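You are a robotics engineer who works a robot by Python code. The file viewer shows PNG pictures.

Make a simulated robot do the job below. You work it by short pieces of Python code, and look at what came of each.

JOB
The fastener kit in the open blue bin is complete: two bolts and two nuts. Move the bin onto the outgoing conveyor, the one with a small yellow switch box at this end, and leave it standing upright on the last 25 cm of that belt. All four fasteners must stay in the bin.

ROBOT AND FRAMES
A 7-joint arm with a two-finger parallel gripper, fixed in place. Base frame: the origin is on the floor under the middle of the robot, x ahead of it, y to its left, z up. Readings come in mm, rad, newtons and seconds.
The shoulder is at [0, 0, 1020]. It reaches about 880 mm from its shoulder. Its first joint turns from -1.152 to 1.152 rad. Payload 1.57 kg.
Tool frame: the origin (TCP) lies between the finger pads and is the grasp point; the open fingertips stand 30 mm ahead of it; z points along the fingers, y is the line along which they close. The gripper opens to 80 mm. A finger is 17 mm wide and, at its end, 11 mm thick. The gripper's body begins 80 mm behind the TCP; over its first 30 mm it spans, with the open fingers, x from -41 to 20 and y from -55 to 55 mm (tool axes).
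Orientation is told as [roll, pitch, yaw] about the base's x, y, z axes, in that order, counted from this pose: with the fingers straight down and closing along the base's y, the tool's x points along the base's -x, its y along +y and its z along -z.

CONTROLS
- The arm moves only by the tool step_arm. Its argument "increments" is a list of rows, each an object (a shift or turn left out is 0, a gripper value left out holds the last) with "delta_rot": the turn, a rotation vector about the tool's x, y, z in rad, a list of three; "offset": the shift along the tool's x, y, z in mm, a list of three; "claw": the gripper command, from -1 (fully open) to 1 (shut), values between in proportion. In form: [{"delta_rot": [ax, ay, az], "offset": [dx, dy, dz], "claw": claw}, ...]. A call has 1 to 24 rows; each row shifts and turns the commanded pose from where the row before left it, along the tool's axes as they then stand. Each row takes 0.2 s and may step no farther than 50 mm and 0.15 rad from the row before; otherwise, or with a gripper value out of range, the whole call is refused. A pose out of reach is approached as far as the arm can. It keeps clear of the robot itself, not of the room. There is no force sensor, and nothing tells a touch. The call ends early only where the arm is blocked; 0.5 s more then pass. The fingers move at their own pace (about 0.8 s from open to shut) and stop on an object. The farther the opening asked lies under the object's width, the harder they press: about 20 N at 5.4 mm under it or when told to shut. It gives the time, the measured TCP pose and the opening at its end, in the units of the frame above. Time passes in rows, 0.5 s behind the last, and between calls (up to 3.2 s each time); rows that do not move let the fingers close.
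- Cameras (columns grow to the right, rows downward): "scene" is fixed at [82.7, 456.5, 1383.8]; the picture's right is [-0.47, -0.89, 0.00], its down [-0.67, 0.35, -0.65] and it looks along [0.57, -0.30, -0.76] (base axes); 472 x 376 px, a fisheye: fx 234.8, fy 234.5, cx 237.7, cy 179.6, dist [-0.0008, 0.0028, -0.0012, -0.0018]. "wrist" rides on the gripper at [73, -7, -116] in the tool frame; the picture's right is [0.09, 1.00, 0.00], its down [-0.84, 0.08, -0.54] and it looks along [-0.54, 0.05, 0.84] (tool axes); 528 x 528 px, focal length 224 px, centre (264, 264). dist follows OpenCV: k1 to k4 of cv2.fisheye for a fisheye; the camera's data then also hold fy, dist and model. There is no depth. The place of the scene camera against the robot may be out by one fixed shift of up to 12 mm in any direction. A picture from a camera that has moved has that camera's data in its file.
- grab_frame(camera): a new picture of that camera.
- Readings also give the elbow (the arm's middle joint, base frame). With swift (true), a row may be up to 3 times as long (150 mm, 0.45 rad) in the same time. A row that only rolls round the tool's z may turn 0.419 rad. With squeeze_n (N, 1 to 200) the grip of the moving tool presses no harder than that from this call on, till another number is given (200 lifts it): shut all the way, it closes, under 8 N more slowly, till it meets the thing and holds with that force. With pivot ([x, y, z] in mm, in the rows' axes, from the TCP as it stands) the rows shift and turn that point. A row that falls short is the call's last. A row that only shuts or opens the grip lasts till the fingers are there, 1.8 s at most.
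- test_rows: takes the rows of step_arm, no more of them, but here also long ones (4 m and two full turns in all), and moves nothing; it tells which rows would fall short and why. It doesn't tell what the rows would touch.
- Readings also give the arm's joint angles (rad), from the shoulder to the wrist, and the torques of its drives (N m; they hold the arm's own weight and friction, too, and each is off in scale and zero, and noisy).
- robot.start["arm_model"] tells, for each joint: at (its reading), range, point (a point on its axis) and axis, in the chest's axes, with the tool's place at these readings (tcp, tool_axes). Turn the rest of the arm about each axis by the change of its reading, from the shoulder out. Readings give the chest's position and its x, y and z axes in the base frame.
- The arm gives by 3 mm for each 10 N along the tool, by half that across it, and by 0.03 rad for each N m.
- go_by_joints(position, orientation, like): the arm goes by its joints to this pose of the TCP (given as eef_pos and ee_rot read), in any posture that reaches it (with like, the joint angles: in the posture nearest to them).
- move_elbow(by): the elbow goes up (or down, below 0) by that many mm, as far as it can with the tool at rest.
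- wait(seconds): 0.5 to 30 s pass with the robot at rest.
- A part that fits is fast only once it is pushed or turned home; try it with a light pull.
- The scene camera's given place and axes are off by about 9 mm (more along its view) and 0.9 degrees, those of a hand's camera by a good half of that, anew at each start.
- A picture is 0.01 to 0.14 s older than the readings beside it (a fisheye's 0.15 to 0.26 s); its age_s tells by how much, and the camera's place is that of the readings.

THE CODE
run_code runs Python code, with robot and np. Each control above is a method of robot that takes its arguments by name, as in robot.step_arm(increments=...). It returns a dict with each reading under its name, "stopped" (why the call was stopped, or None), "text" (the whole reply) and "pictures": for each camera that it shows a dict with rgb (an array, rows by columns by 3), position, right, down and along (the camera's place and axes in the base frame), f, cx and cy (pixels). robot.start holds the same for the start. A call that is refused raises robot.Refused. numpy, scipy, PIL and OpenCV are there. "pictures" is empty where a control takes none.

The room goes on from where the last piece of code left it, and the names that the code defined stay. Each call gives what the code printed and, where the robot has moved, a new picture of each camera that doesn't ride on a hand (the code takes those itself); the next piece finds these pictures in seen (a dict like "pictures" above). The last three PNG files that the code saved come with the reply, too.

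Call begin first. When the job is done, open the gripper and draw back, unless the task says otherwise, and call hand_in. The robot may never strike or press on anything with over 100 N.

Request:
begin()

```text
The code runs in /workdir/runs/start0.
time_s: 0.0
eef_pos: [404.7, -5.9, 1171.4]
ee_rot: [0.0, 0.0, 0.0]
finger_gap: 79.9
joint angles: [0.014, 0.195, 0.079, 1.321, 0.0, 1.545, -0.014]
joint torques: [-0.15, -9.46, -4.57, -4.53, -0.04, 0.04, 0.05]
elbow: [115.1, -1.7, 1371.9]
chest position: [-0.5, -0.1, 1019.2]
chest axes: [[1.0, 0.0, 0.0], [0.0, 1.0, 0.0], [0.0, 0.0, 1.0]]
at 0 s; pictures: scene
```

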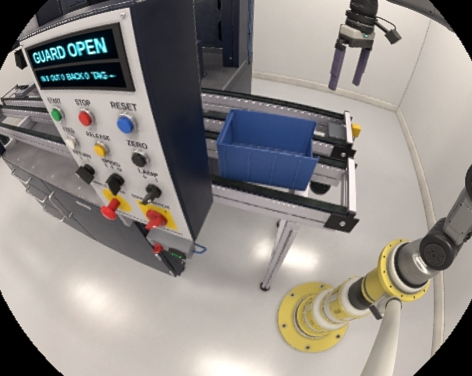

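```python
from PIL import Image
import cv2
print(robot.start.keys())
print(robot.start['arm_model'])
def sv(p,name,s=2):
    im=Image.fromarray(p['rgb']); im=im.resize((int(im.width*s),int(im.height*s)),Image.LANCZOS); im.save(name)
r=robot.grab_frame(camera='wrist'); w0=r['pictures']['wrist']
print({k:v for k,v in w0.items() if k!='rgb'})
sv(w0,'w.png')
r=robot.grab_frame(camera='scene'); s0=r['pictures']['scene']
print({k:v for k,v in s0.items() if k!='rgb'})
sv(s0,'s.png',3)
print(r['text'])
```

```text
dict_keys(['stopped', 'text', 'time_s', 'eef_pos', 'ee_rot', 'finger_gap', 'joint angles', 'joint torques', 'elbow', 'chest position', 'chest axes', 'pictures', 'arm_model'])
{'at': [0.01396, 0.196, 0.07906, 1.32191, 0.00017, 1.54409, -0.01414], 'range': [[-1.11701, 1.11701], [-1.46608, 2.05949], [-0.45379, 1.65806], [0.03491, 2.56563], [-2.86234, 2.86234], [-2.00713, 2.00713], [-3.00197, 3.00197]], 'point': [[0.0, 0.0, -118.0], [0.0, 0.0, 0.0], [36.0, -0.5, 181.3], [113.8, -1.6, 351.3], [207.4, -2.9, 377.5], [404.8, -5.6, 372.3], [404.8, -5.6, 306.3]], 'axis': [[0.0, 0.0, -1.0], [0.014, 0.9999, 0.0], [0.014, 0.9999, 0.0], [0.014, 0.9999, 0.0], [0.9996, -0.014, -0.0263], [0.014, 0.9999, 0.0002], [0.0004, 0.0002, -1.0]], 'slides': [False, False, False, False, False, False, False], 'tcp': [404.9, -5.6, 151.3], 'tool_axes': [[-1.0, -0.0001, -0.0004], [-0.0001, 1.0, 0.0002], [0.0004, 0.0002, -1.0]]}
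{'position': array([ 331.2,  -11.2, 1286.7]), 'right': array([-0.0931,  0.9956,  0.0014]), 'down': array([0.8364, 0.0775, 0.5426]), 'along': array([ 0.5402,  0.0516, -0.84  ]), 'f': 224.3, 'cx': 264.0, 'cy': 264.0, 'age_s': 0.047}
{'position': array([  82.7,  456.5, 1383.8]), 'right': array([-0.4655, -0.8851,  0.    ]), 'down': array([-0.6737,  0.3543, -0.6485]), 'along': array([ 0.5739, -0.3018, -0.7612]), 'f': 234.8, 'cx': 237.7, 'cy': 179.6, 'fy': 234.5, 'dist': array([-0.0008,  0.0028, -0.0012, -0.0018]), 'model': 'fisheye', 'age_s': 0.176}
taken
at 0 s; pictures: w.png, s.png
```

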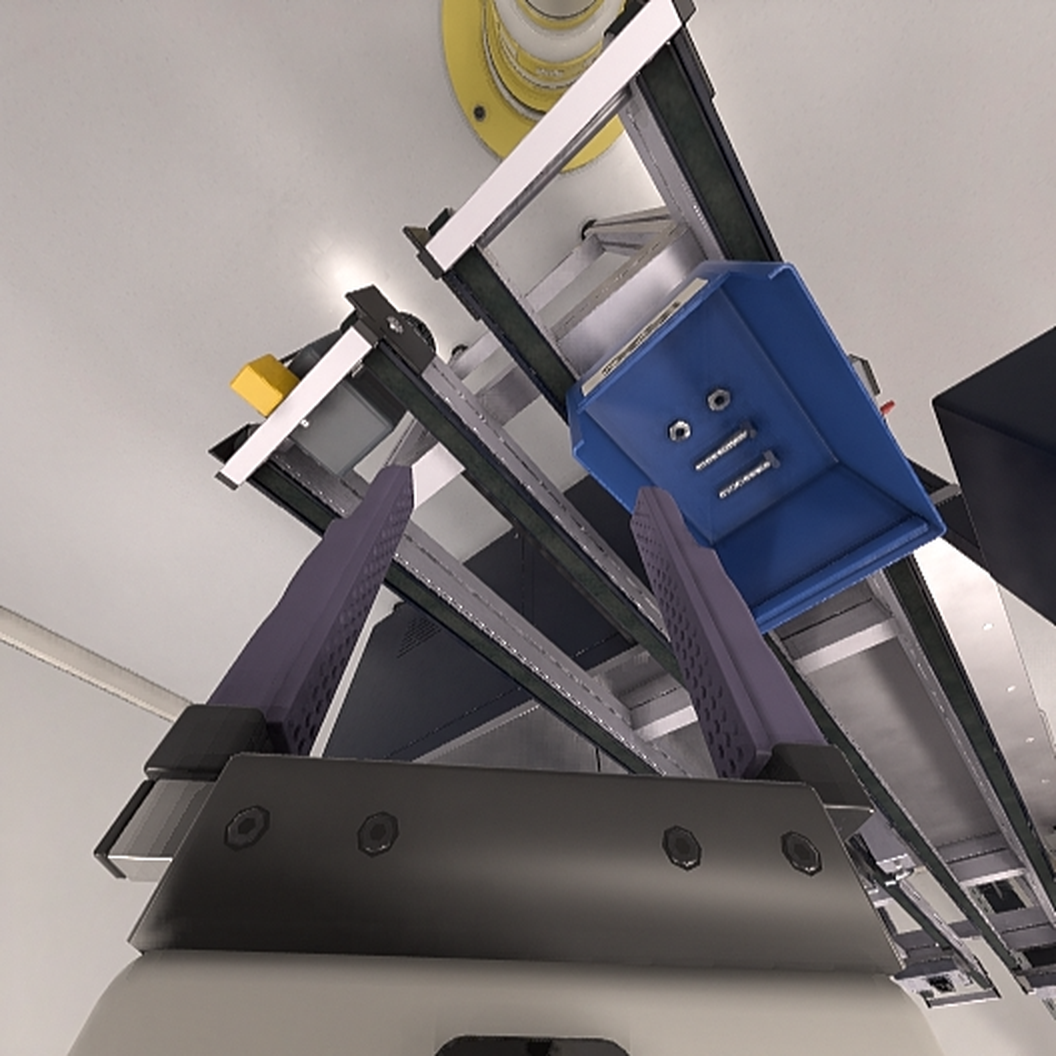

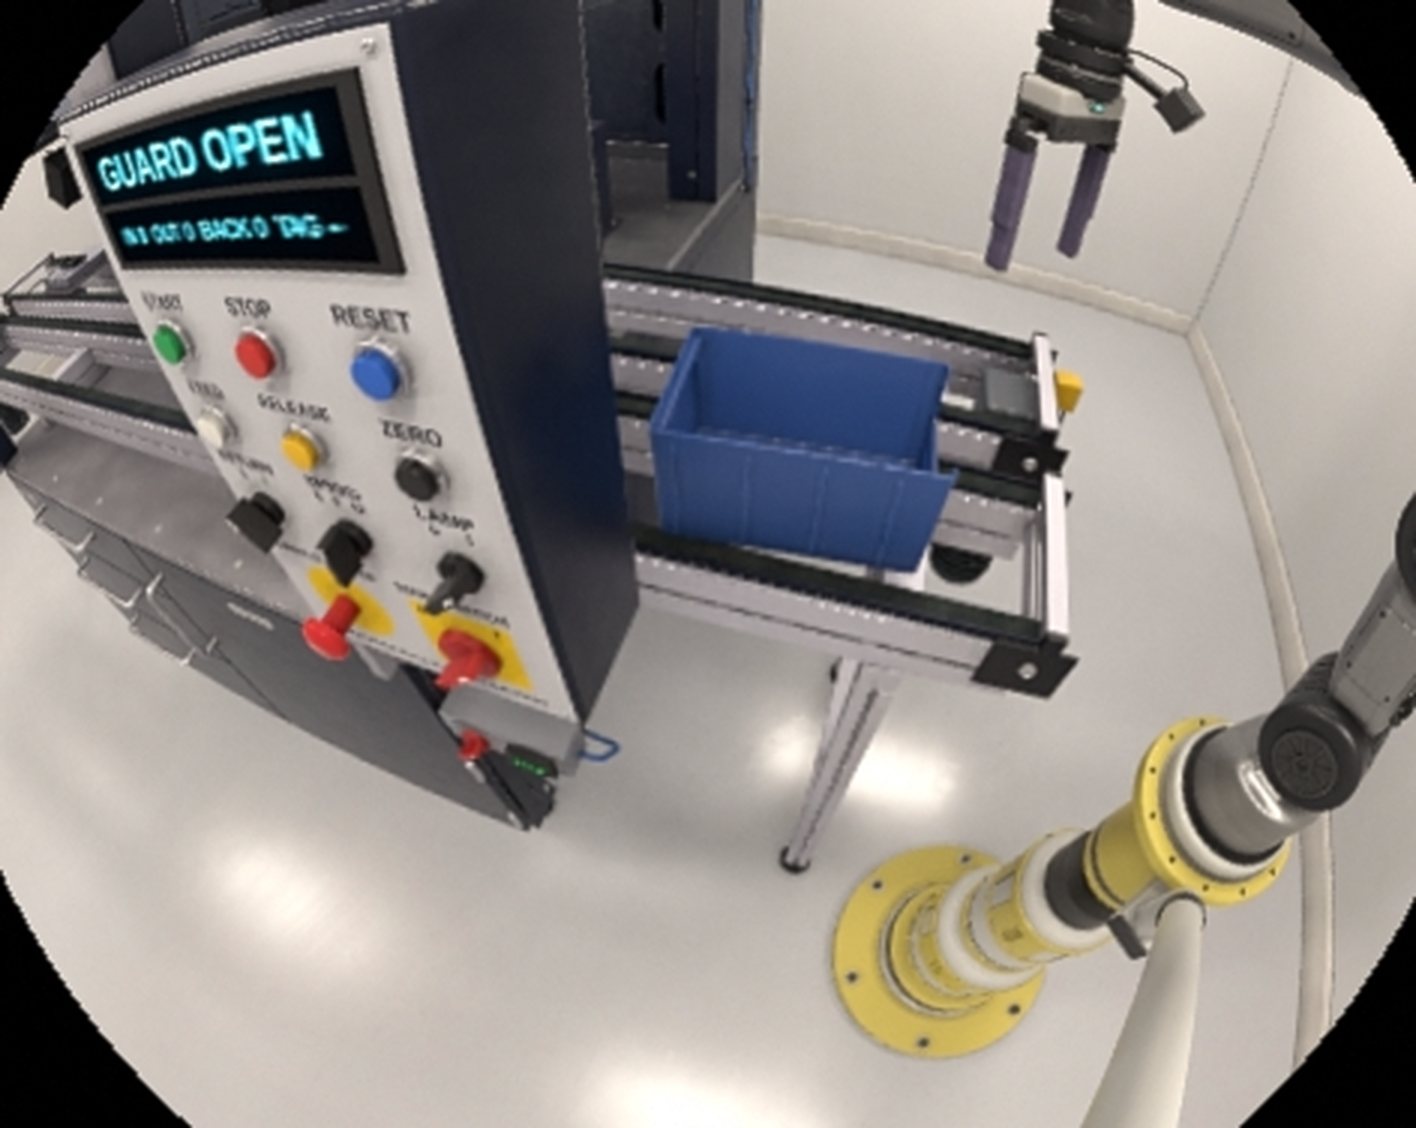

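```python
from scipy.spatial.transform import Rotation as Rot
np.set_printoptions(precision=1,suppress=True)
def ray(p,u,v):
    if p.get('model')=='fisheye':
        K=np.array([[p['f'],0,p['cx']],[0,p['fy'],p['cy']],[0,0,1]])
        x,y=cv2.fisheye.undistortPoints(np.array([[[u,v]]],float),K,np.array(p['dist'],float))[0,0]
    else:
        x=(u-p['cx'])/p['f'];y=(v-p['cy'])/p['f']
    d=x*p['right']+y*p['down']+p['along']
    return np.array(p['position'],float),d/np.linalg.norm(d)
def proj(p,X):
    d=np.array(X,float)-p['position']; c=np.array([d@p['right'],d@p['down'],d@p['along']])
    if p.get('model')=='fisheye':
        r=np.hypot(c[0],c[1]);th=np.arctan2(r,c[2]);k=p['dist']
        td=th*(1+k[0]*th**2+k[1]*th**4+k[2]*th**6+k[3]*th**8)
        return np.array([p['cx']+p['f']*td*c[0]/r,p['cy']+p['fy']*td*c[1]/r])
    return np.array([p['cx']+p['f']*c[0]/c[2],p['cy']+p['f']*c[1]/c[2]])
def tri(*obs):
    A=np.zeros((3,3));b=np.zeros(3);rs=[ray(*o) for o in obs]
    for o,d in rs:
        M=np.eye(3)-np.outer(d,d);A+=M;b+=M@o
    X=np.linalg.solve(A,b)
    return X,np.array([np.linalg.norm(np.cross(X-o,d)) for o,d in rs])
def onz(p,u,v,z):
    o,d=ray(p,u,v);return o+d*(z-o[2])/d[2]
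def W(u,v,s=2,p=None): return (p or w0,(u+.5)/s-.5,(v+.5)/s-.5)
def S(u,v,s=3): return (s0,(u+.5)/s-.5,(v+.5)/s-.5)
print('bin back near corner',tri(W(945,530),S(653,425)))
print('bin back far corner',tri(W(757,630),S(694,330)))
print('bin front near',tri(W(790,263),S(957,473)))
print('bin front far',tri(W(575,452),S(948,366)))
print('yellow',tri(W(262,380),S(1070,385)))
print('in crossbar near',tri(W(672,8),S(1056,632)))
print('in crossbar far',tri(W(436,258),S(1053,478)))
print('out crossbar near',tri(W(362,335),S(1049,428)))
print('out crossbar far',tri(W(228,475),S(1041,337)))
```

```text
bin back near corner (array([ 478.9,  300.5, 1022.4]), array([3.3, 3.3]))
bin back far corner (array([ 592.1,  207.8, 1018.6]), array([4.3, 4.3]))
bin front near (array([ 327.6,  119.8, 1025.6]), array([1.7, 1.7]))
bin front far (array([ 439.1,   28.1, 1025.5]), array([0.8, 0.8]))
yellow (array([ 440.8, -207.7,  932.9]), array([1., 1.]))
in crossbar near (array([211.7,  59.3, 911.6]), array([2.2, 2.2]))
in crossbar far (array([347.2, -75.3, 917.7]), array([1.6, 1.6]))
out crossbar near (array([ 403.6, -131. ,  920.9]), array([0.5, 0.5]))
out crossbar far (array([ 528.8, -254.5,  933.3]), array([1.4, 1.4]))
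at 0 s; pictures: none, as the robot has not moved
```

```python
R0=np.diag([-1.,1,-1])
def Rof(rpy): return Rot.from_euler('xyz',rpy).as_matrix()@R0
state={'r':robot.start}
def upd(r):
    state['r']=r
    return r
def pose():
    r=state['r'];return np.array(r['eef_pos'],float),Rof(r['ee_rot'])
cmd={'p':np.array(robot.start['eef_pos'],float),'R':Rof(robot.start['ee_rot'])}
def plan(p1,R1,step=30,astep=0.1,claw=None,p0=None,Ra=None):
    p0=cmd['p'] if p0 is None else p0; Ra=cmd['R'] if Ra is None else Ra
    p1=np.array(p1,float)
    rv=Rot.from_matrix(Ra.T@R1).as_rotvec()
    n=int(max(1,np.ceil(np.linalg.norm(p1-p0)/step),np.ceil(np.linalg.norm(rv)/astep)))
    rows=[];R=Ra
    for i in range(n):
        row={'offset':(R.T@((p1-p0)/n)).tolist(),'delta_rot':(rv/n).tolist()}
        if claw is not None: row['claw']=claw
        rows.append(row);R=R@Rot.from_rotvec(rv/n).as_matrix()
    return rows
def show(r):
    print('t',r['time_s'],'pos',r['eef_pos'],'rot',r['ee_rot'],'gap',r['finger_gap'],'stopped',r['stopped'],'\n  q',r['joint angles'],'tq',r['joint torques'],'elbow',r['elbow'])
def move(p1,rpy=None,step=30,astep=0.1,claw=None,R1=None,**kw):
    if R1 is None: R1=cmd['R'] if rpy is None else Rof(rpy)
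    rows=plan(p1,R1,step,astep,claw)
    for i in range(0,len(rows),24):
        r=upd(robot.step_arm(increments=rows[i:i+24],**kw))
        if r['stopped']:
            print('STOPPED',r['text']);cmd['p'],cmd['R']=pose();return r
    cmd['p']=np.array(p1,float);cmd['R']=R1
    show(r);return r
def test(p1,rpy):
    r=robot.test_rows(increments=plan(p1,Rof(rpy),50,0.15));print(r['text'])
def wr(name=None,s=2):
    p=robot.grab_frame(camera='wrist')['pictures']['wrist']
    if name: sv(p,name,s)
    return p
test([380,-20,1200],[0,0,np.pi/4])
r=move([380,-20,1200],[0,0,np.pi/4])
print(r['text'])
w1=wr('w1.png')
```

```text
every row is in reach
t 2.1 pos [379.7, -20.4, 1201.4] rot [0.001, -0.003, 0.787] gap 79.9 stopped None 
  q [0.056, 0.143, 0.056, 1.319, 0.003, 1.621, -0.843] tq [-0.49, -8.15, -4.49, -5.12, -0.1, 0.14, 0.04] elbow [90.2, -4.1, 1380.0]
time_s: 2.1
eef_pos: [379.7, -20.4, 1201.4]
ee_rot: [0.001, -0.003, 0.787]
finger_gap: 79.9
joint angles: [0.056, 0.143, 0.056, 1.319, 0.003, 1.621, -0.843]
joint torques: [-0.49, -8.15, -4.49, -5.12, -0.1, 0.14, 0.04]
elbow: [90.2, -4.1, 1380.0]
joints allow a turn about the tool's z of: [3.84, -2.094]
chest position: [-0.5, -0.1, 1019.2]
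chest axes: [[1.0, 0.0, 0.0], [0.0, 1.0, 0.0], [0.0, 0.0, 1.0]]
at 2 s; pictures: scene, w1.png
```

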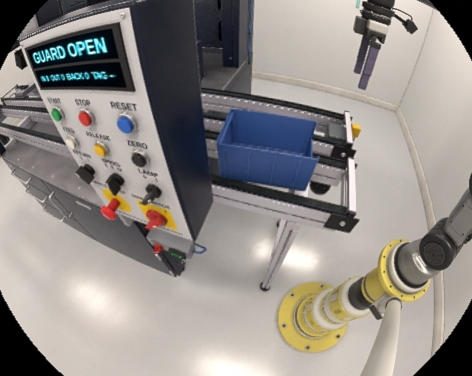

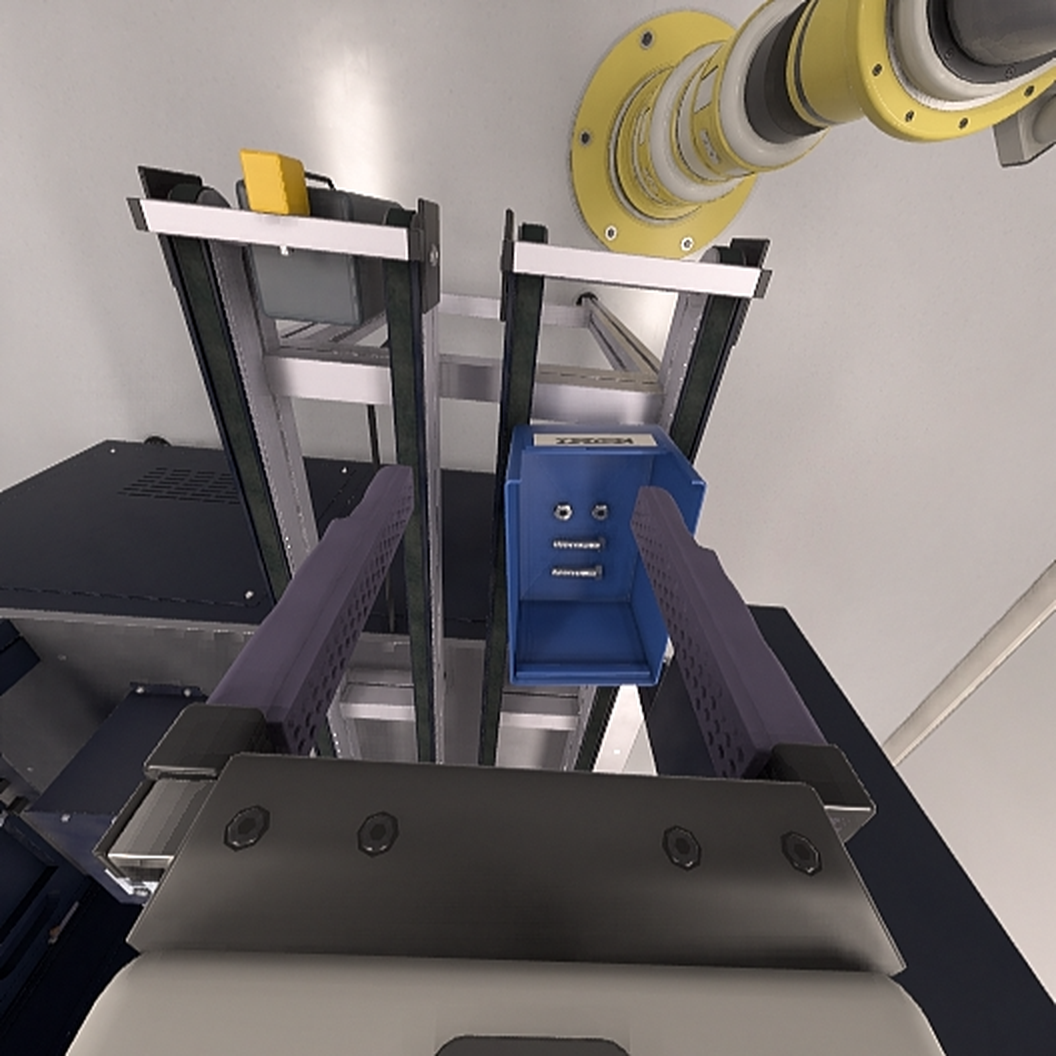

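```python
c45=np.sqrt(.5)
def AB(a,b,z): return np.array([c45*(a-b),c45*(a+b),z])
def toab(X): return np.array([c45*(X[0]+X[1]),c45*(X[1]-X[0]),X[2]])
r=move(AB(330,-460,1130),[0,0,np.pi/4])
w2=wr('w2.png')
r=move(AB(330,-460,1020),[0,0,np.pi/4])
w3=wr('w3.png')
```

```text
t 4.0 pos [557.1, -89.5, 1130.2] rot [0.002, -0.003, 0.785] gap 79.9 stopped None 
  q [0.162, 0.867, -0.089, 0.538, 0.003, 1.826, -0.946] tq [-0.07, -15.8, -6.33, -4.64, -0.14, 0.1, 0.08] elbow [286.5, -47.7, 1250.5]
t 5.3 pos [560.8, -90.2, 1018.6] rot [0.002, -0.003, 0.785] gap 79.9 stopped None 
  q [0.162, 0.712, 0.126, 0.906, 0.003, 1.398, -0.948] tq [0.3, -16.59, -6.38, -4.41, -0.1, -0.04, 0.03] elbow [273.4, -45.5, 1262.9]
at 5 s; pictures: scene, w2.png, w3.png
```

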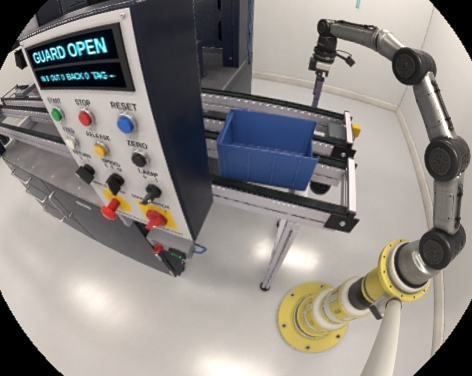

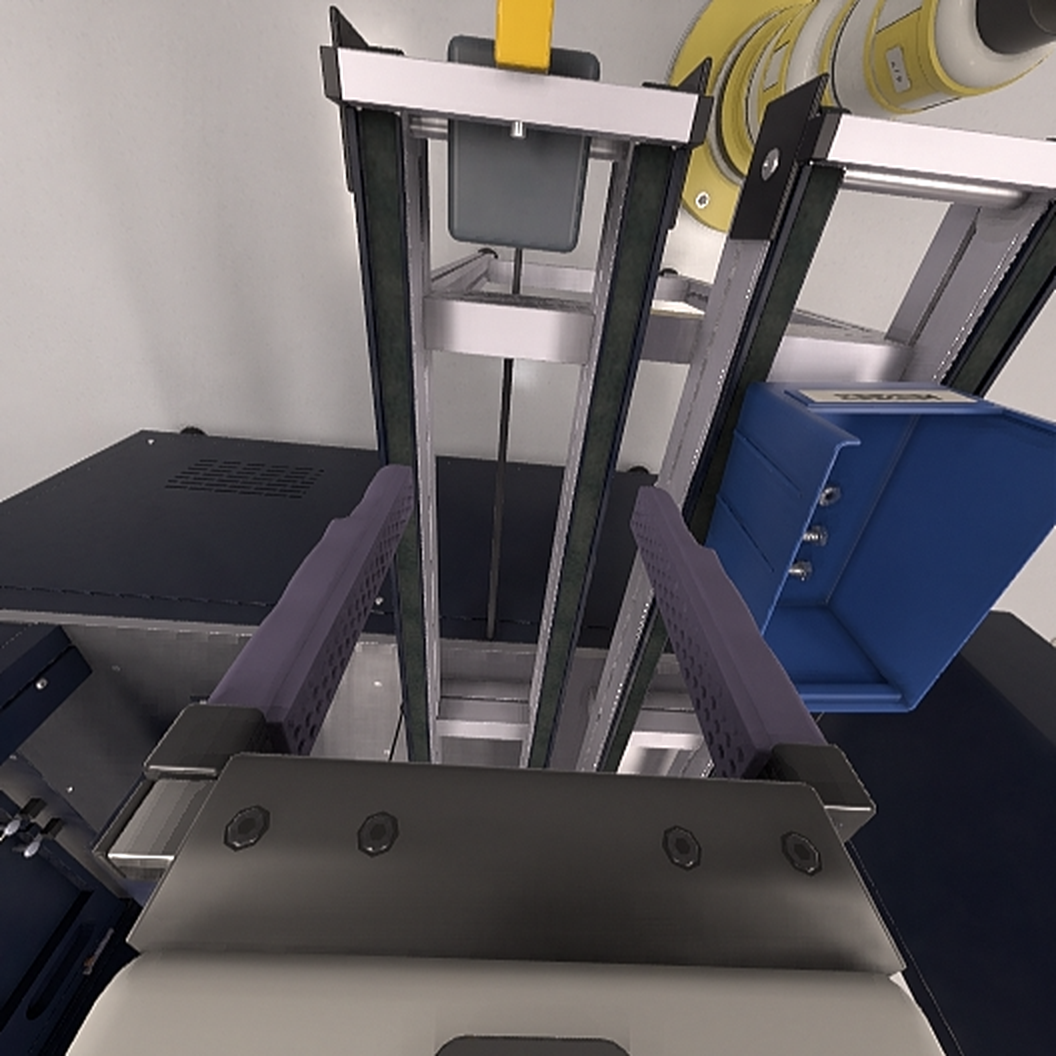

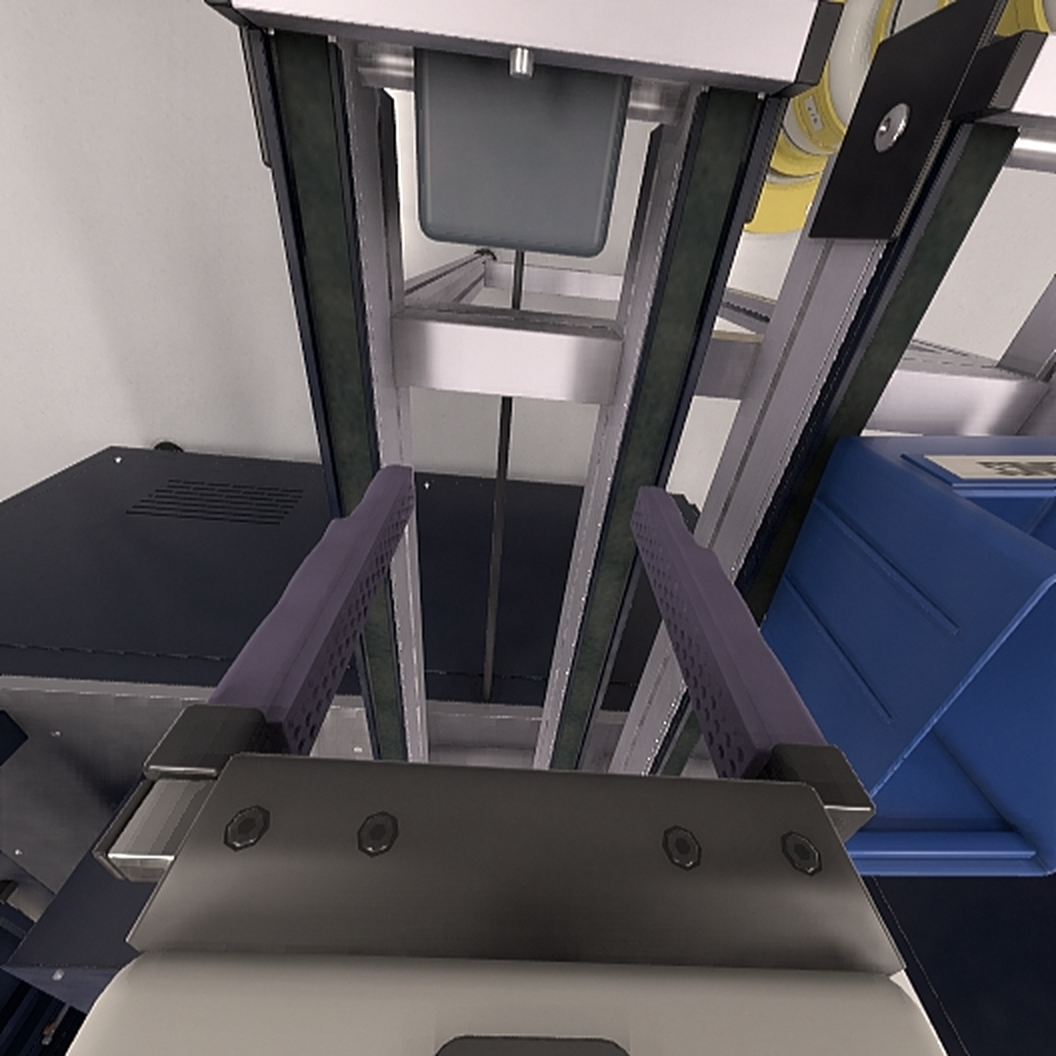

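```python
r=move(AB(330,-460,1120),[0,0,np.pi/4])
r=move(AB(330,-290,1120),[0,0,np.pi/4])
w4=wr('w4.png')
r=move(AB(330,-205,1120),[0,0,np.pi/4])
w5=wr('w5.png')
r=move(AB(450,-205,1120),[0,0,np.pi/4])
w6=wr('w6.png')
```

```text
t 6.5 pos [559.6, -92.2, 1121.9] rot [0.001, -0.003, 0.785] gap 79.9 stopped None 
  q [0.164, 0.852, -0.07, 0.572, 0.003, 1.785, -0.948] tq [-0.08, -16.39, -6.01, -4.41, -0.04, 0.04, -0.04] elbow [286.0, -50.0, 1254.3]
t 8.1 pos [436.3, 29.1, 1118.2] rot [-0.002, -0.004, 0.785] gap 79.9 stopped None 
  q [-0.065, 0.246, 0.169, 1.312, 0.002, 1.408, -0.721] tq [0.51, -9.94, -5.59, -5.09, -0.02, 0.13, -0.02] elbow [144.4, 6.5, 1358.6]
t 9.2 pos [375.3, 89.2, 1120.4] rot [-0.001, -0.004, 0.785] gap 79.9 stopped None 
  q [-0.232, 0.079, 0.209, 1.491, 0.002, 1.36, -0.553] tq [0.26, -9.0, -4.93, -4.62, -0.05, 0.1, -0.04] elbow [91.3, 20.0, 1372.1]
t 10.7 pos [465.1, 174.7, 1121.8] rot [0.002, -0.002, 0.786] gap 79.9 stopped None 
  q [-0.361, 0.459, 0.101, 1.059, 0.002, 1.522, -0.426] tq [0.39, -12.85, -5.93, -4.87, 0.01, 0.05, -0.03] elbow [190.1, 71.3, 1326.4]
at 11 s; pictures: scene, w4.png, w5.png, w6.png
```

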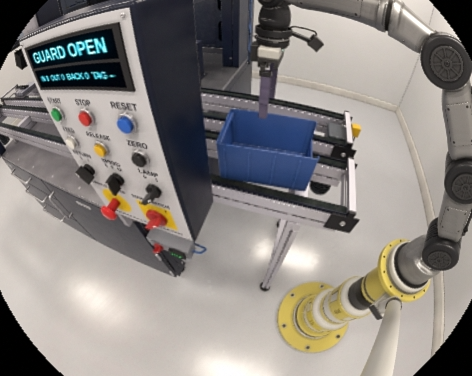

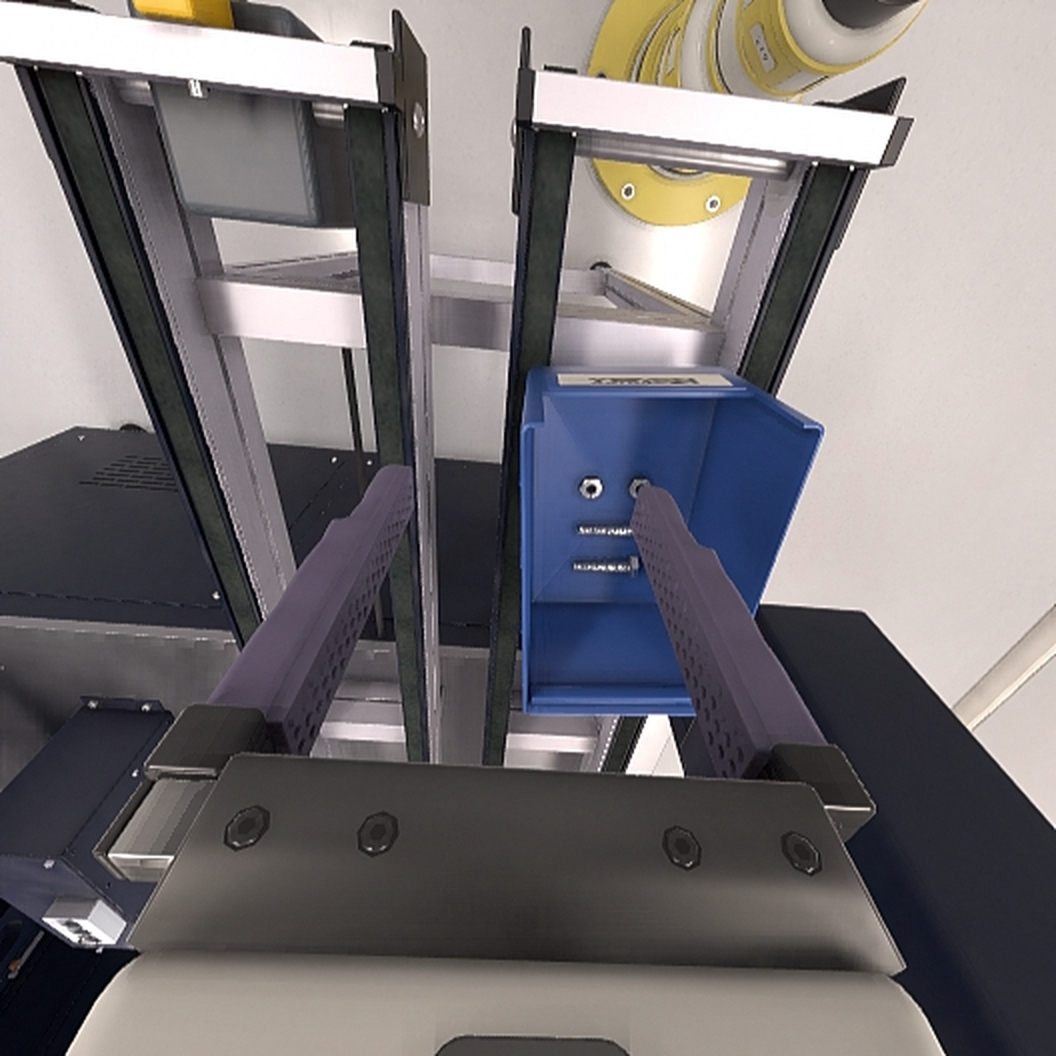

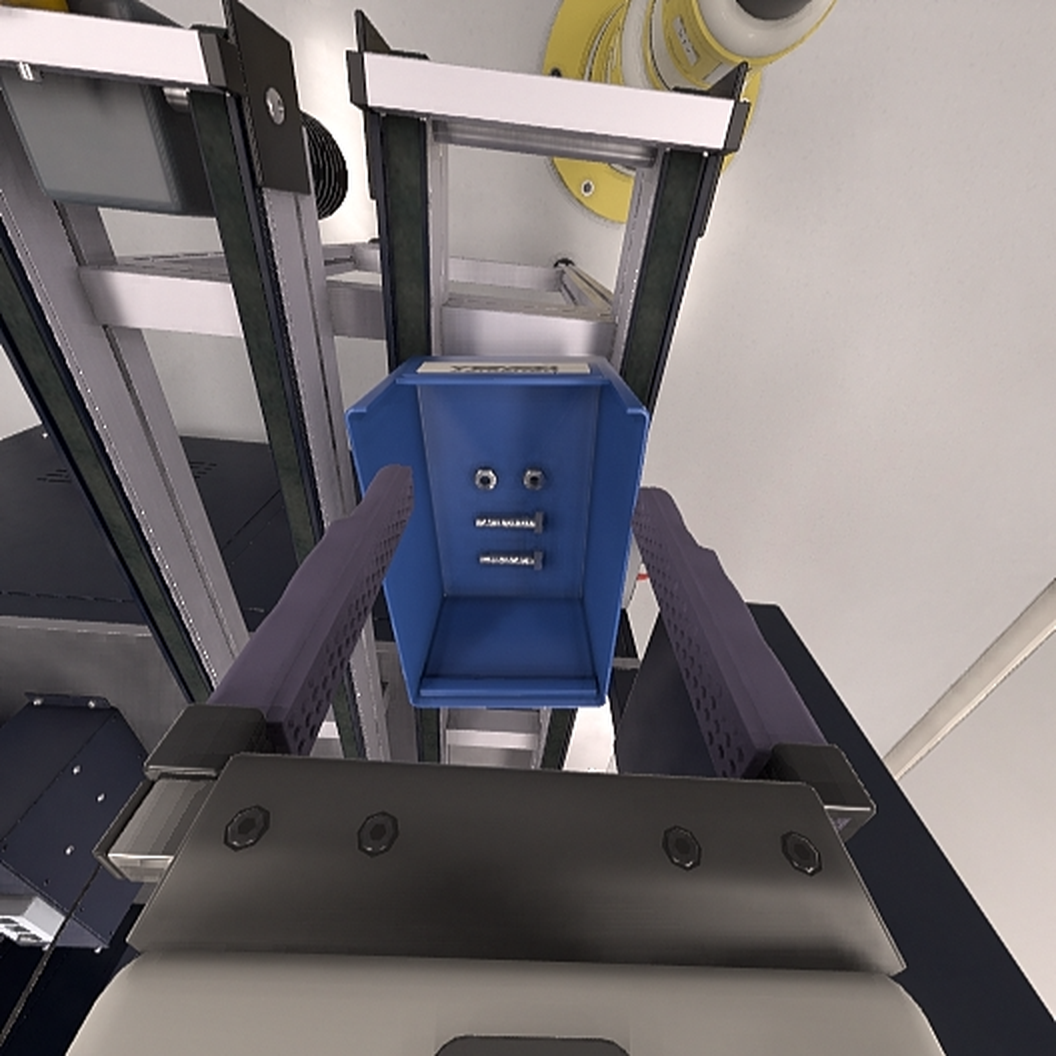

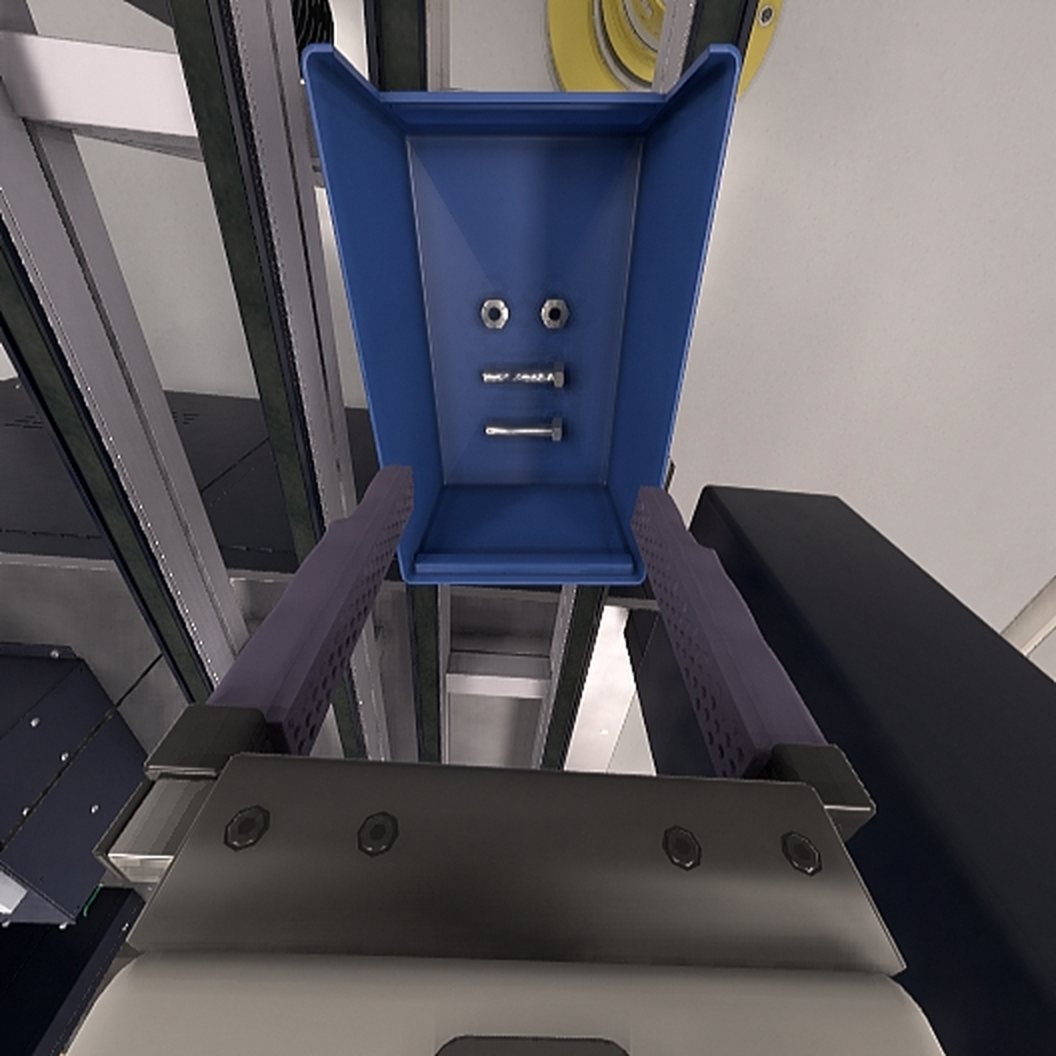

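```python
from scipy.optimize import least_squares
F={
'binFL':[(w4,523,427),(w5,347,411),(w6,303,47),(w1,505,482)],
'binFR':[(w4,823,428),(w5,650,411),(w6,740,47),(w1,705,484),(w0,792,263)],
'binBL':[(w4,525,714),(w5,412,707),(w6,403,583),(w1,510,684)],
'binBR':[(w5,605,707),(w6,644,583),(w2,915,711),(w1,657,686),(w0,947,532)],
'nut1':[(w4,591,488),(w5,485,479),(w6,495,313),(w1,563,511),(w0,680,431)],
'nut2':[(w4,639,488),(w5,534,479),(w6,554,313),(w1,600,511),(w0,718,400),(w2,830,494)],
'outLn':[(w2,337,48),(w1,141,199)],
'outLf':[(w2,343,99),(w1,148,229),(w3,233,9)],
'outRn':[(w2,697,93),(w4,376,52),(w5,200,30),(w1,407,228)],
'outRf':[(w2,690,142),(w4,379,103),(w5,208,83),(w1,409,257),(w3,795,83)],
'inLn':[(w4,535,71),(w5,364,53),(w1,514,242),(w2,840,113)],
'inLf':[(w4,532,124),(w5,367,106),(w1,514,271),(w2,826,160)],
'inRn':[(w4,897,116),(w5,734,99),(w1,762,269)],
'inRf':[(w4,880,165),(w5,723,149),(w1,755,297)],
'plunger':[(w2,517,135),(w3,521,75),(w4,197,96),(w5,27,79),(w1,284,253)],
'floorFL':[(w6,408,138),(w5,418,388)],
'floorBL':[(w6,443,484),(w5,444,595)],
'floorBR':[(w6,608,486),(w5,583,598),(w2,828,603),(w0,838,461)],
'panel':[(w6,705,486),(w5,665,600),(w0,933,400)],
'panel2':[(w6,838,496),(w5,778,604),(w4,862,611),(w1,786,607)],
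}
def h(u): return (u+.5)/2-.5
for k,o in F.items():
    X,e=tri(*[(p,h(u),h(v)) for p,u,v in o]);print(k,toab(X),e)
def corr(p,x):
    Rc=np.c_[p['right'],p['down'],p['along']]
    R2=Rc@Rot.from_rotvec(x[:3]).as_matrix()
    q=dict(p);q['right'],q['down'],q['along']=R2.T;q['position']=p['position']+Rc@x[3:6]
    return q
def res(x):
    out=[]
    for k,o in F.items():
        if k.startswith('panel'):continue
        ob=[(corr(p,x),h(u),h(v)) for p,u,v in o]
        X,_=tri(*ob)
        for p,u,v in ob: out+=list(proj(p,X)-[u,v])
    return np.r_[out,x[:3]/0.006*.5,x[3:]/3*.5]
sol=least_squares(res,np.zeros(6),x_scale=[.01]*3+[3]*3,loss='soft_l1')
xc=sol.x;print(np.round(xc*1000)/1000*np.array([1000]*3+[1]*3),np.std(res(np.zeros(6))),np.std(res(xc)))
P={}
for k,o in F.items():
    X,e=tri(*[(corr(p,xc),h(u),h(v)) for p,u,v in o]);P[k]=X;print(k,toab(X),e)
```

```text
binFL [ 331.9 -290.8 1020.4] [0.9 1.  0.9 1.1]
binFR [ 318.6 -144.3 1022.1] [0.6 1.6 0.6 0.8 1.7]
binBL [ 566.4 -270.3 1017.4] [1.4 1.  2.4 2.5]
binBR [ 547.5 -123.1 1023. ] [1.2 2.3 1.1 2.  2.7]
nut1 [ 423.  -228.4  902. ] [0.7 0.3 0.3 2.3 1.9]
nut2 [ 417.2 -189.1  906.7] [0.5 0.8 1.8 2.7 2.3 1.8]
outLn [ 182.4 -572.2  908.6] [0.2 0.2]
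outLf [ 201.9 -572.6  909.2] [1.3 1.5 0.8]
outRn [ 182.5 -378.7  913.8] [0.4 1.4 0.5 1. ]
outRf [ 202.6 -377.7  917.2] [1.1 1.1 1.1 2.8 1.8]
inLn [ 183.2 -298.3  915.4] [0.7 0.4 0.4 0.5]
inLf [ 203.1 -297.7  916.8] [1.2 0.4 1.7 0.8]
inRn [ 182.2 -105.7  914. ] [0.3 0.2 0.4]
inRf [ 202.1 -103.9  913. ] [0.4 0.7 0.9]
plunger [ 208.5 -474.3  911.8] [0.4 1.7 0.6 0.8 2. ]
floorFL [ 342.  -273.5  939.8] [1.1 1.1]
floorBL [ 562.4 -265.8  892.4] [0.8 0.8]
floorBR [ 543.3 -128.5  903.4] [2.2 1.  2.6 2.7]
panel [537.6 -47.7 904.4] [0.6 0.5 1.1]
panel2 [542.8  76.8 891.2] [1.8 1.1 1.  1.1]
[-17.   -1.   -2.   -1.6  -6.9  -3.2] 0.8643212507391395 0.5673482835535424
binFL [ 328.7 -292.9 1021. ] [0.3 0.8 0.4 0.3]
binFR [ 315.  -146.2 1022.3] [0.9 1.4 0.9 0.7 1. ]
binBL [ 560.9 -272.1 1023.2] [1.2 0.9 1.4 1. ]
binBR [ 543.1 -124.9 1026.9] [0.7 1.5 0.7 0.4 1.3]
nut1 [ 420.8 -230.3  905.1] [0.2 0.2 0.5 0.9 0.4]
nut2 [ 415.2 -191.2  908.7] [0.7 0.6 1.6 1.  0.9 1.5]
outLn [ 181.7 -573.4  909.9] [0.1 0.1]
outLf [ 200.7 -572.4  913.1] [1.1 0.8 0.3]
outRn [ 181.1 -381.   912.4] [0.1 1.  0.8 0.1]
outRf [ 200.7 -380.1  916.2] [1.1 0.9 0.7 1.5 0.1]
inLn [ 181.6 -300.8  913.9] [0.6 0.7 0.5 0.1]
inLf [ 201.5 -300.1  915.6] [0.9 0.3 1.  0.3]
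inRn [ 180.9 -109.3  915. ] [0.9 0.3 0.9]
inRf [ 200.7 -107.6  914.5] [0.6 0.5 1.1]
plunger [ 206.8 -476.4  911.3] [0.6 0.4 0.3 0.3 0.7]
floorFL [ 339.9 -275.7  939.7] [1. 1.]
floorBL [ 558.  -267.3  899.5] [0.7 0.7]
floorBR [ 540.7 -130.4  906.9] [2.  1.3 1.9 2.2]
panel [535.2 -49.5 906.6] [0.2 1.5 1.6]
panel2 [538.7  71.7 898.1] [0.8 0.4 1.1 0.7]
at 11 s; pictures: none, as the robot has not moved
```

```python
def ortho(p,z,a0=150,a1=650,b0=-620,b1=-60,s=2):
    p=corr(p,xc)
    bb,aa=np.meshgrid(np.arange(b0,b1,1/s),np.arange(a0,a1,1/s))
    X=np.stack([c45*(aa-bb),c45*(aa+bb),np.full_like(aa,z)],-1)-p['position']
    zc=X@p['along'];u=p['cx']+p['f']*(X@p['right'])/zc;v=p['cy']+p['f']*(X@p['down'])/zc
    return cv2.remap(p['rgb'],u.astype('f4'),v.astype('f4'),cv2.INTER_CUBIC)
def gam(im,g=0.6): return (255*(im/255.)**g).astype('u1')
def strip(p,z,a0,a1,b0,b1,s=4): return gam(ortho(p,z,a0,a1,b0,b1,s))
def ruler(im,b0,s):
    im=im.copy()
    for b in range(int(np.ceil(b0/10)*10),int(b0+im.shape[1]/s),10):
        x=int((b-b0)*s);cv2.line(im,(x,0),(x,10),(255,0,0),1)
        if b%20==0:cv2.putText(im,str(b),(x-18,22),0,0.4,(255,0,0),1)
    return im
ims=[ruler(strip(p,900,230,290,-600,-350,5),-600,5) for p in (w2,w3,w4)]
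Image.fromarray(np.vstack(ims)).save('o1.png')
ims=[ruler(strip(p,900,230,290,-330,-80,5),-330,5) for p in (w2,w4,w5)]
Image.fromarray(np.vstack(ims)).save('o2.png')
Image.fromarray(ruler(gam(ortho(w2,900,150,750,-620,-300,2)),-620,2)).save('o3.png')
```

```text
at 11 s; pictures: o1.png, o2.png, o3.png
```

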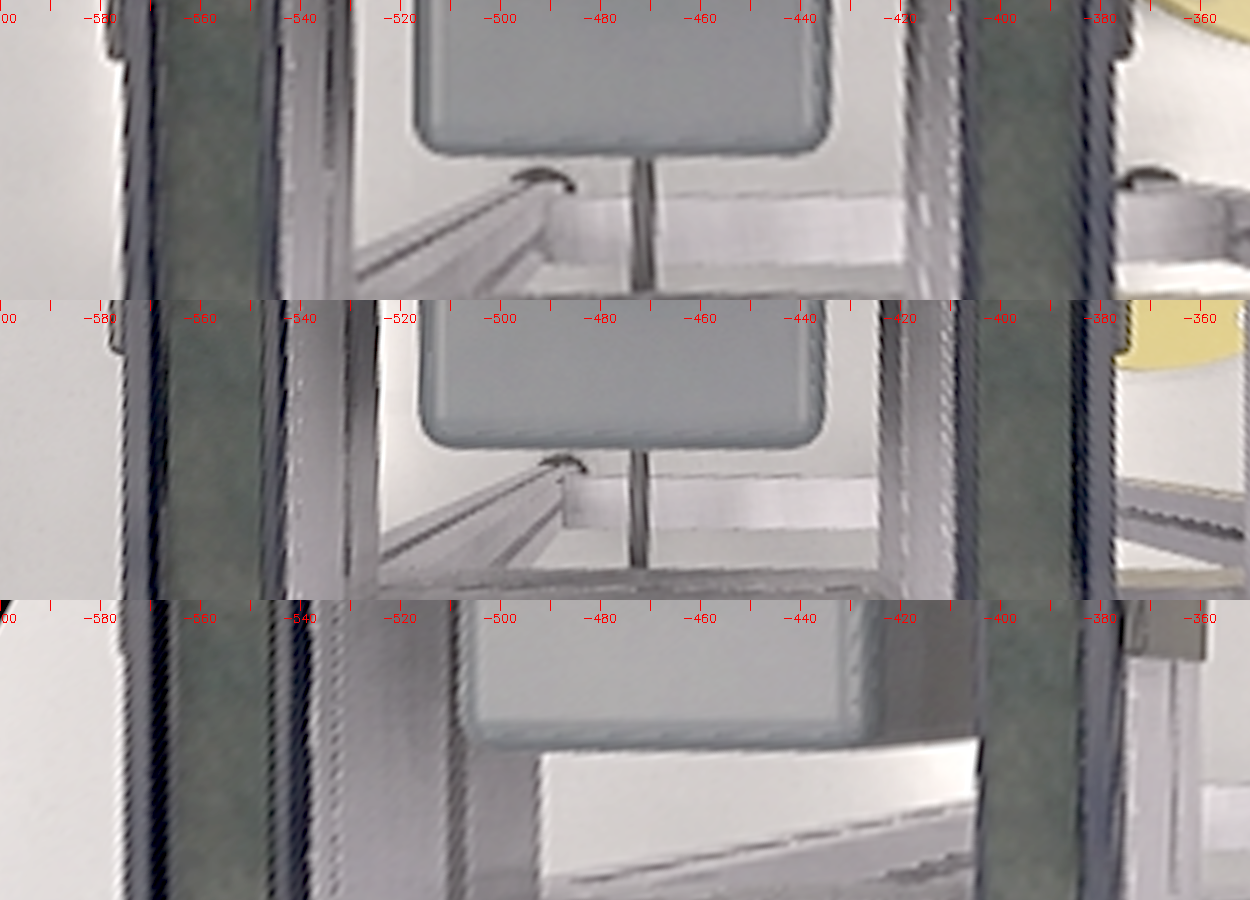

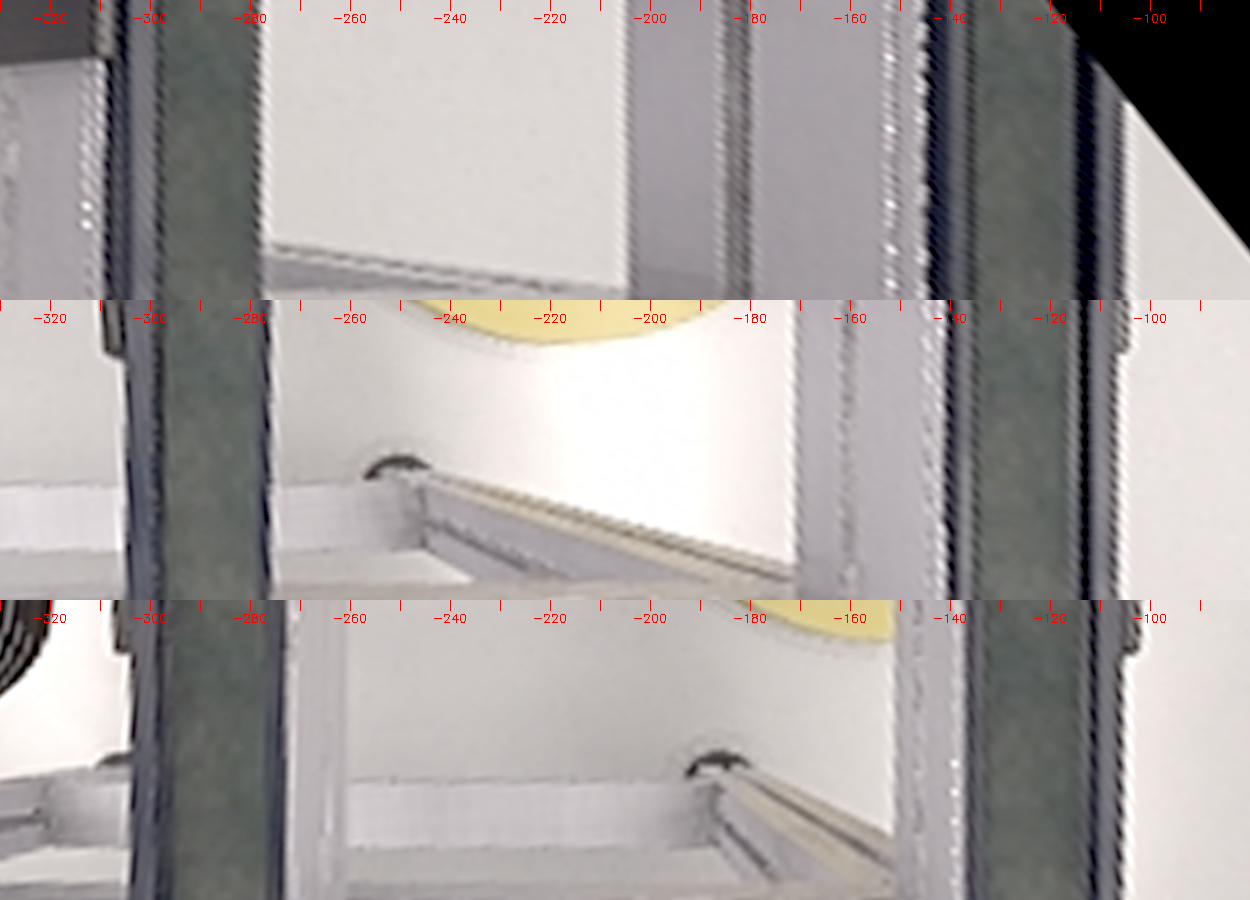

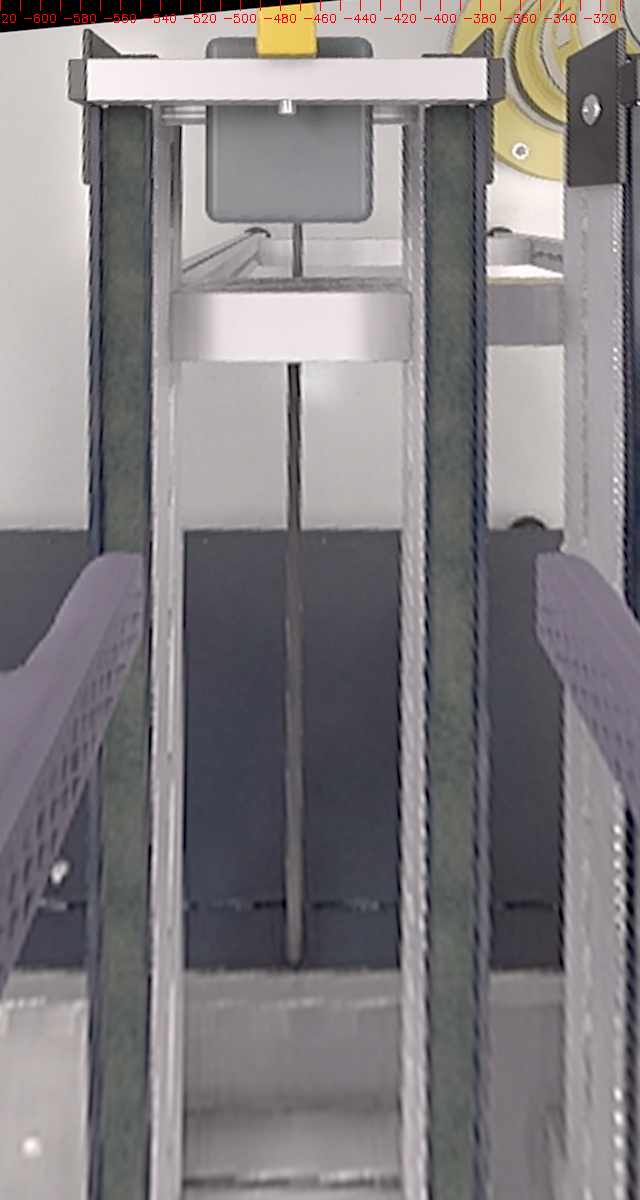

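```python
r=move(AB(330,-205,1120),[0,0,np.pi/4])
r=move(AB(330,-70,1120),[0,0,np.pi/4])
w7=wr('w7.png')
Image.fromarray(np.hstack([ruler(gam(ortho(p,900,280,620,-330,-230,3),.5),-330,3) for p in (w2,w3)]+[ruler(gam(ortho(w7,900,280,620,-190,-90,3),.5),-190,3)])).save('o1.png')
```

```text
t 12.1 pos [380.0, 87.7, 1119.6] rot [0.002, -0.004, 0.784] gap 79.9 stopped None 
  q [-0.225, 0.086, 0.215, 1.475, 0.005, 1.363, -0.562] tq [0.04, -8.65, -5.1, -4.86, -0.15, 0.14, 0.03] elbow [93.6, 21.6, 1371.7]
t 13.5 pos [283.0, 184.5, 1119.7] rot [-0.001, -0.004, 0.784] gap 79.9 stopped None 
  q [-0.578, -0.068, 0.246, 1.632, -0.002, 1.328, -0.208] tq [0.44, -6.23, -4.75, -5.17, -0.02, 0.15, -0.04] elbow [39.8, 28.7, 1383.2]
at 14 s; pictures: scene, w7.png, o1.png
```

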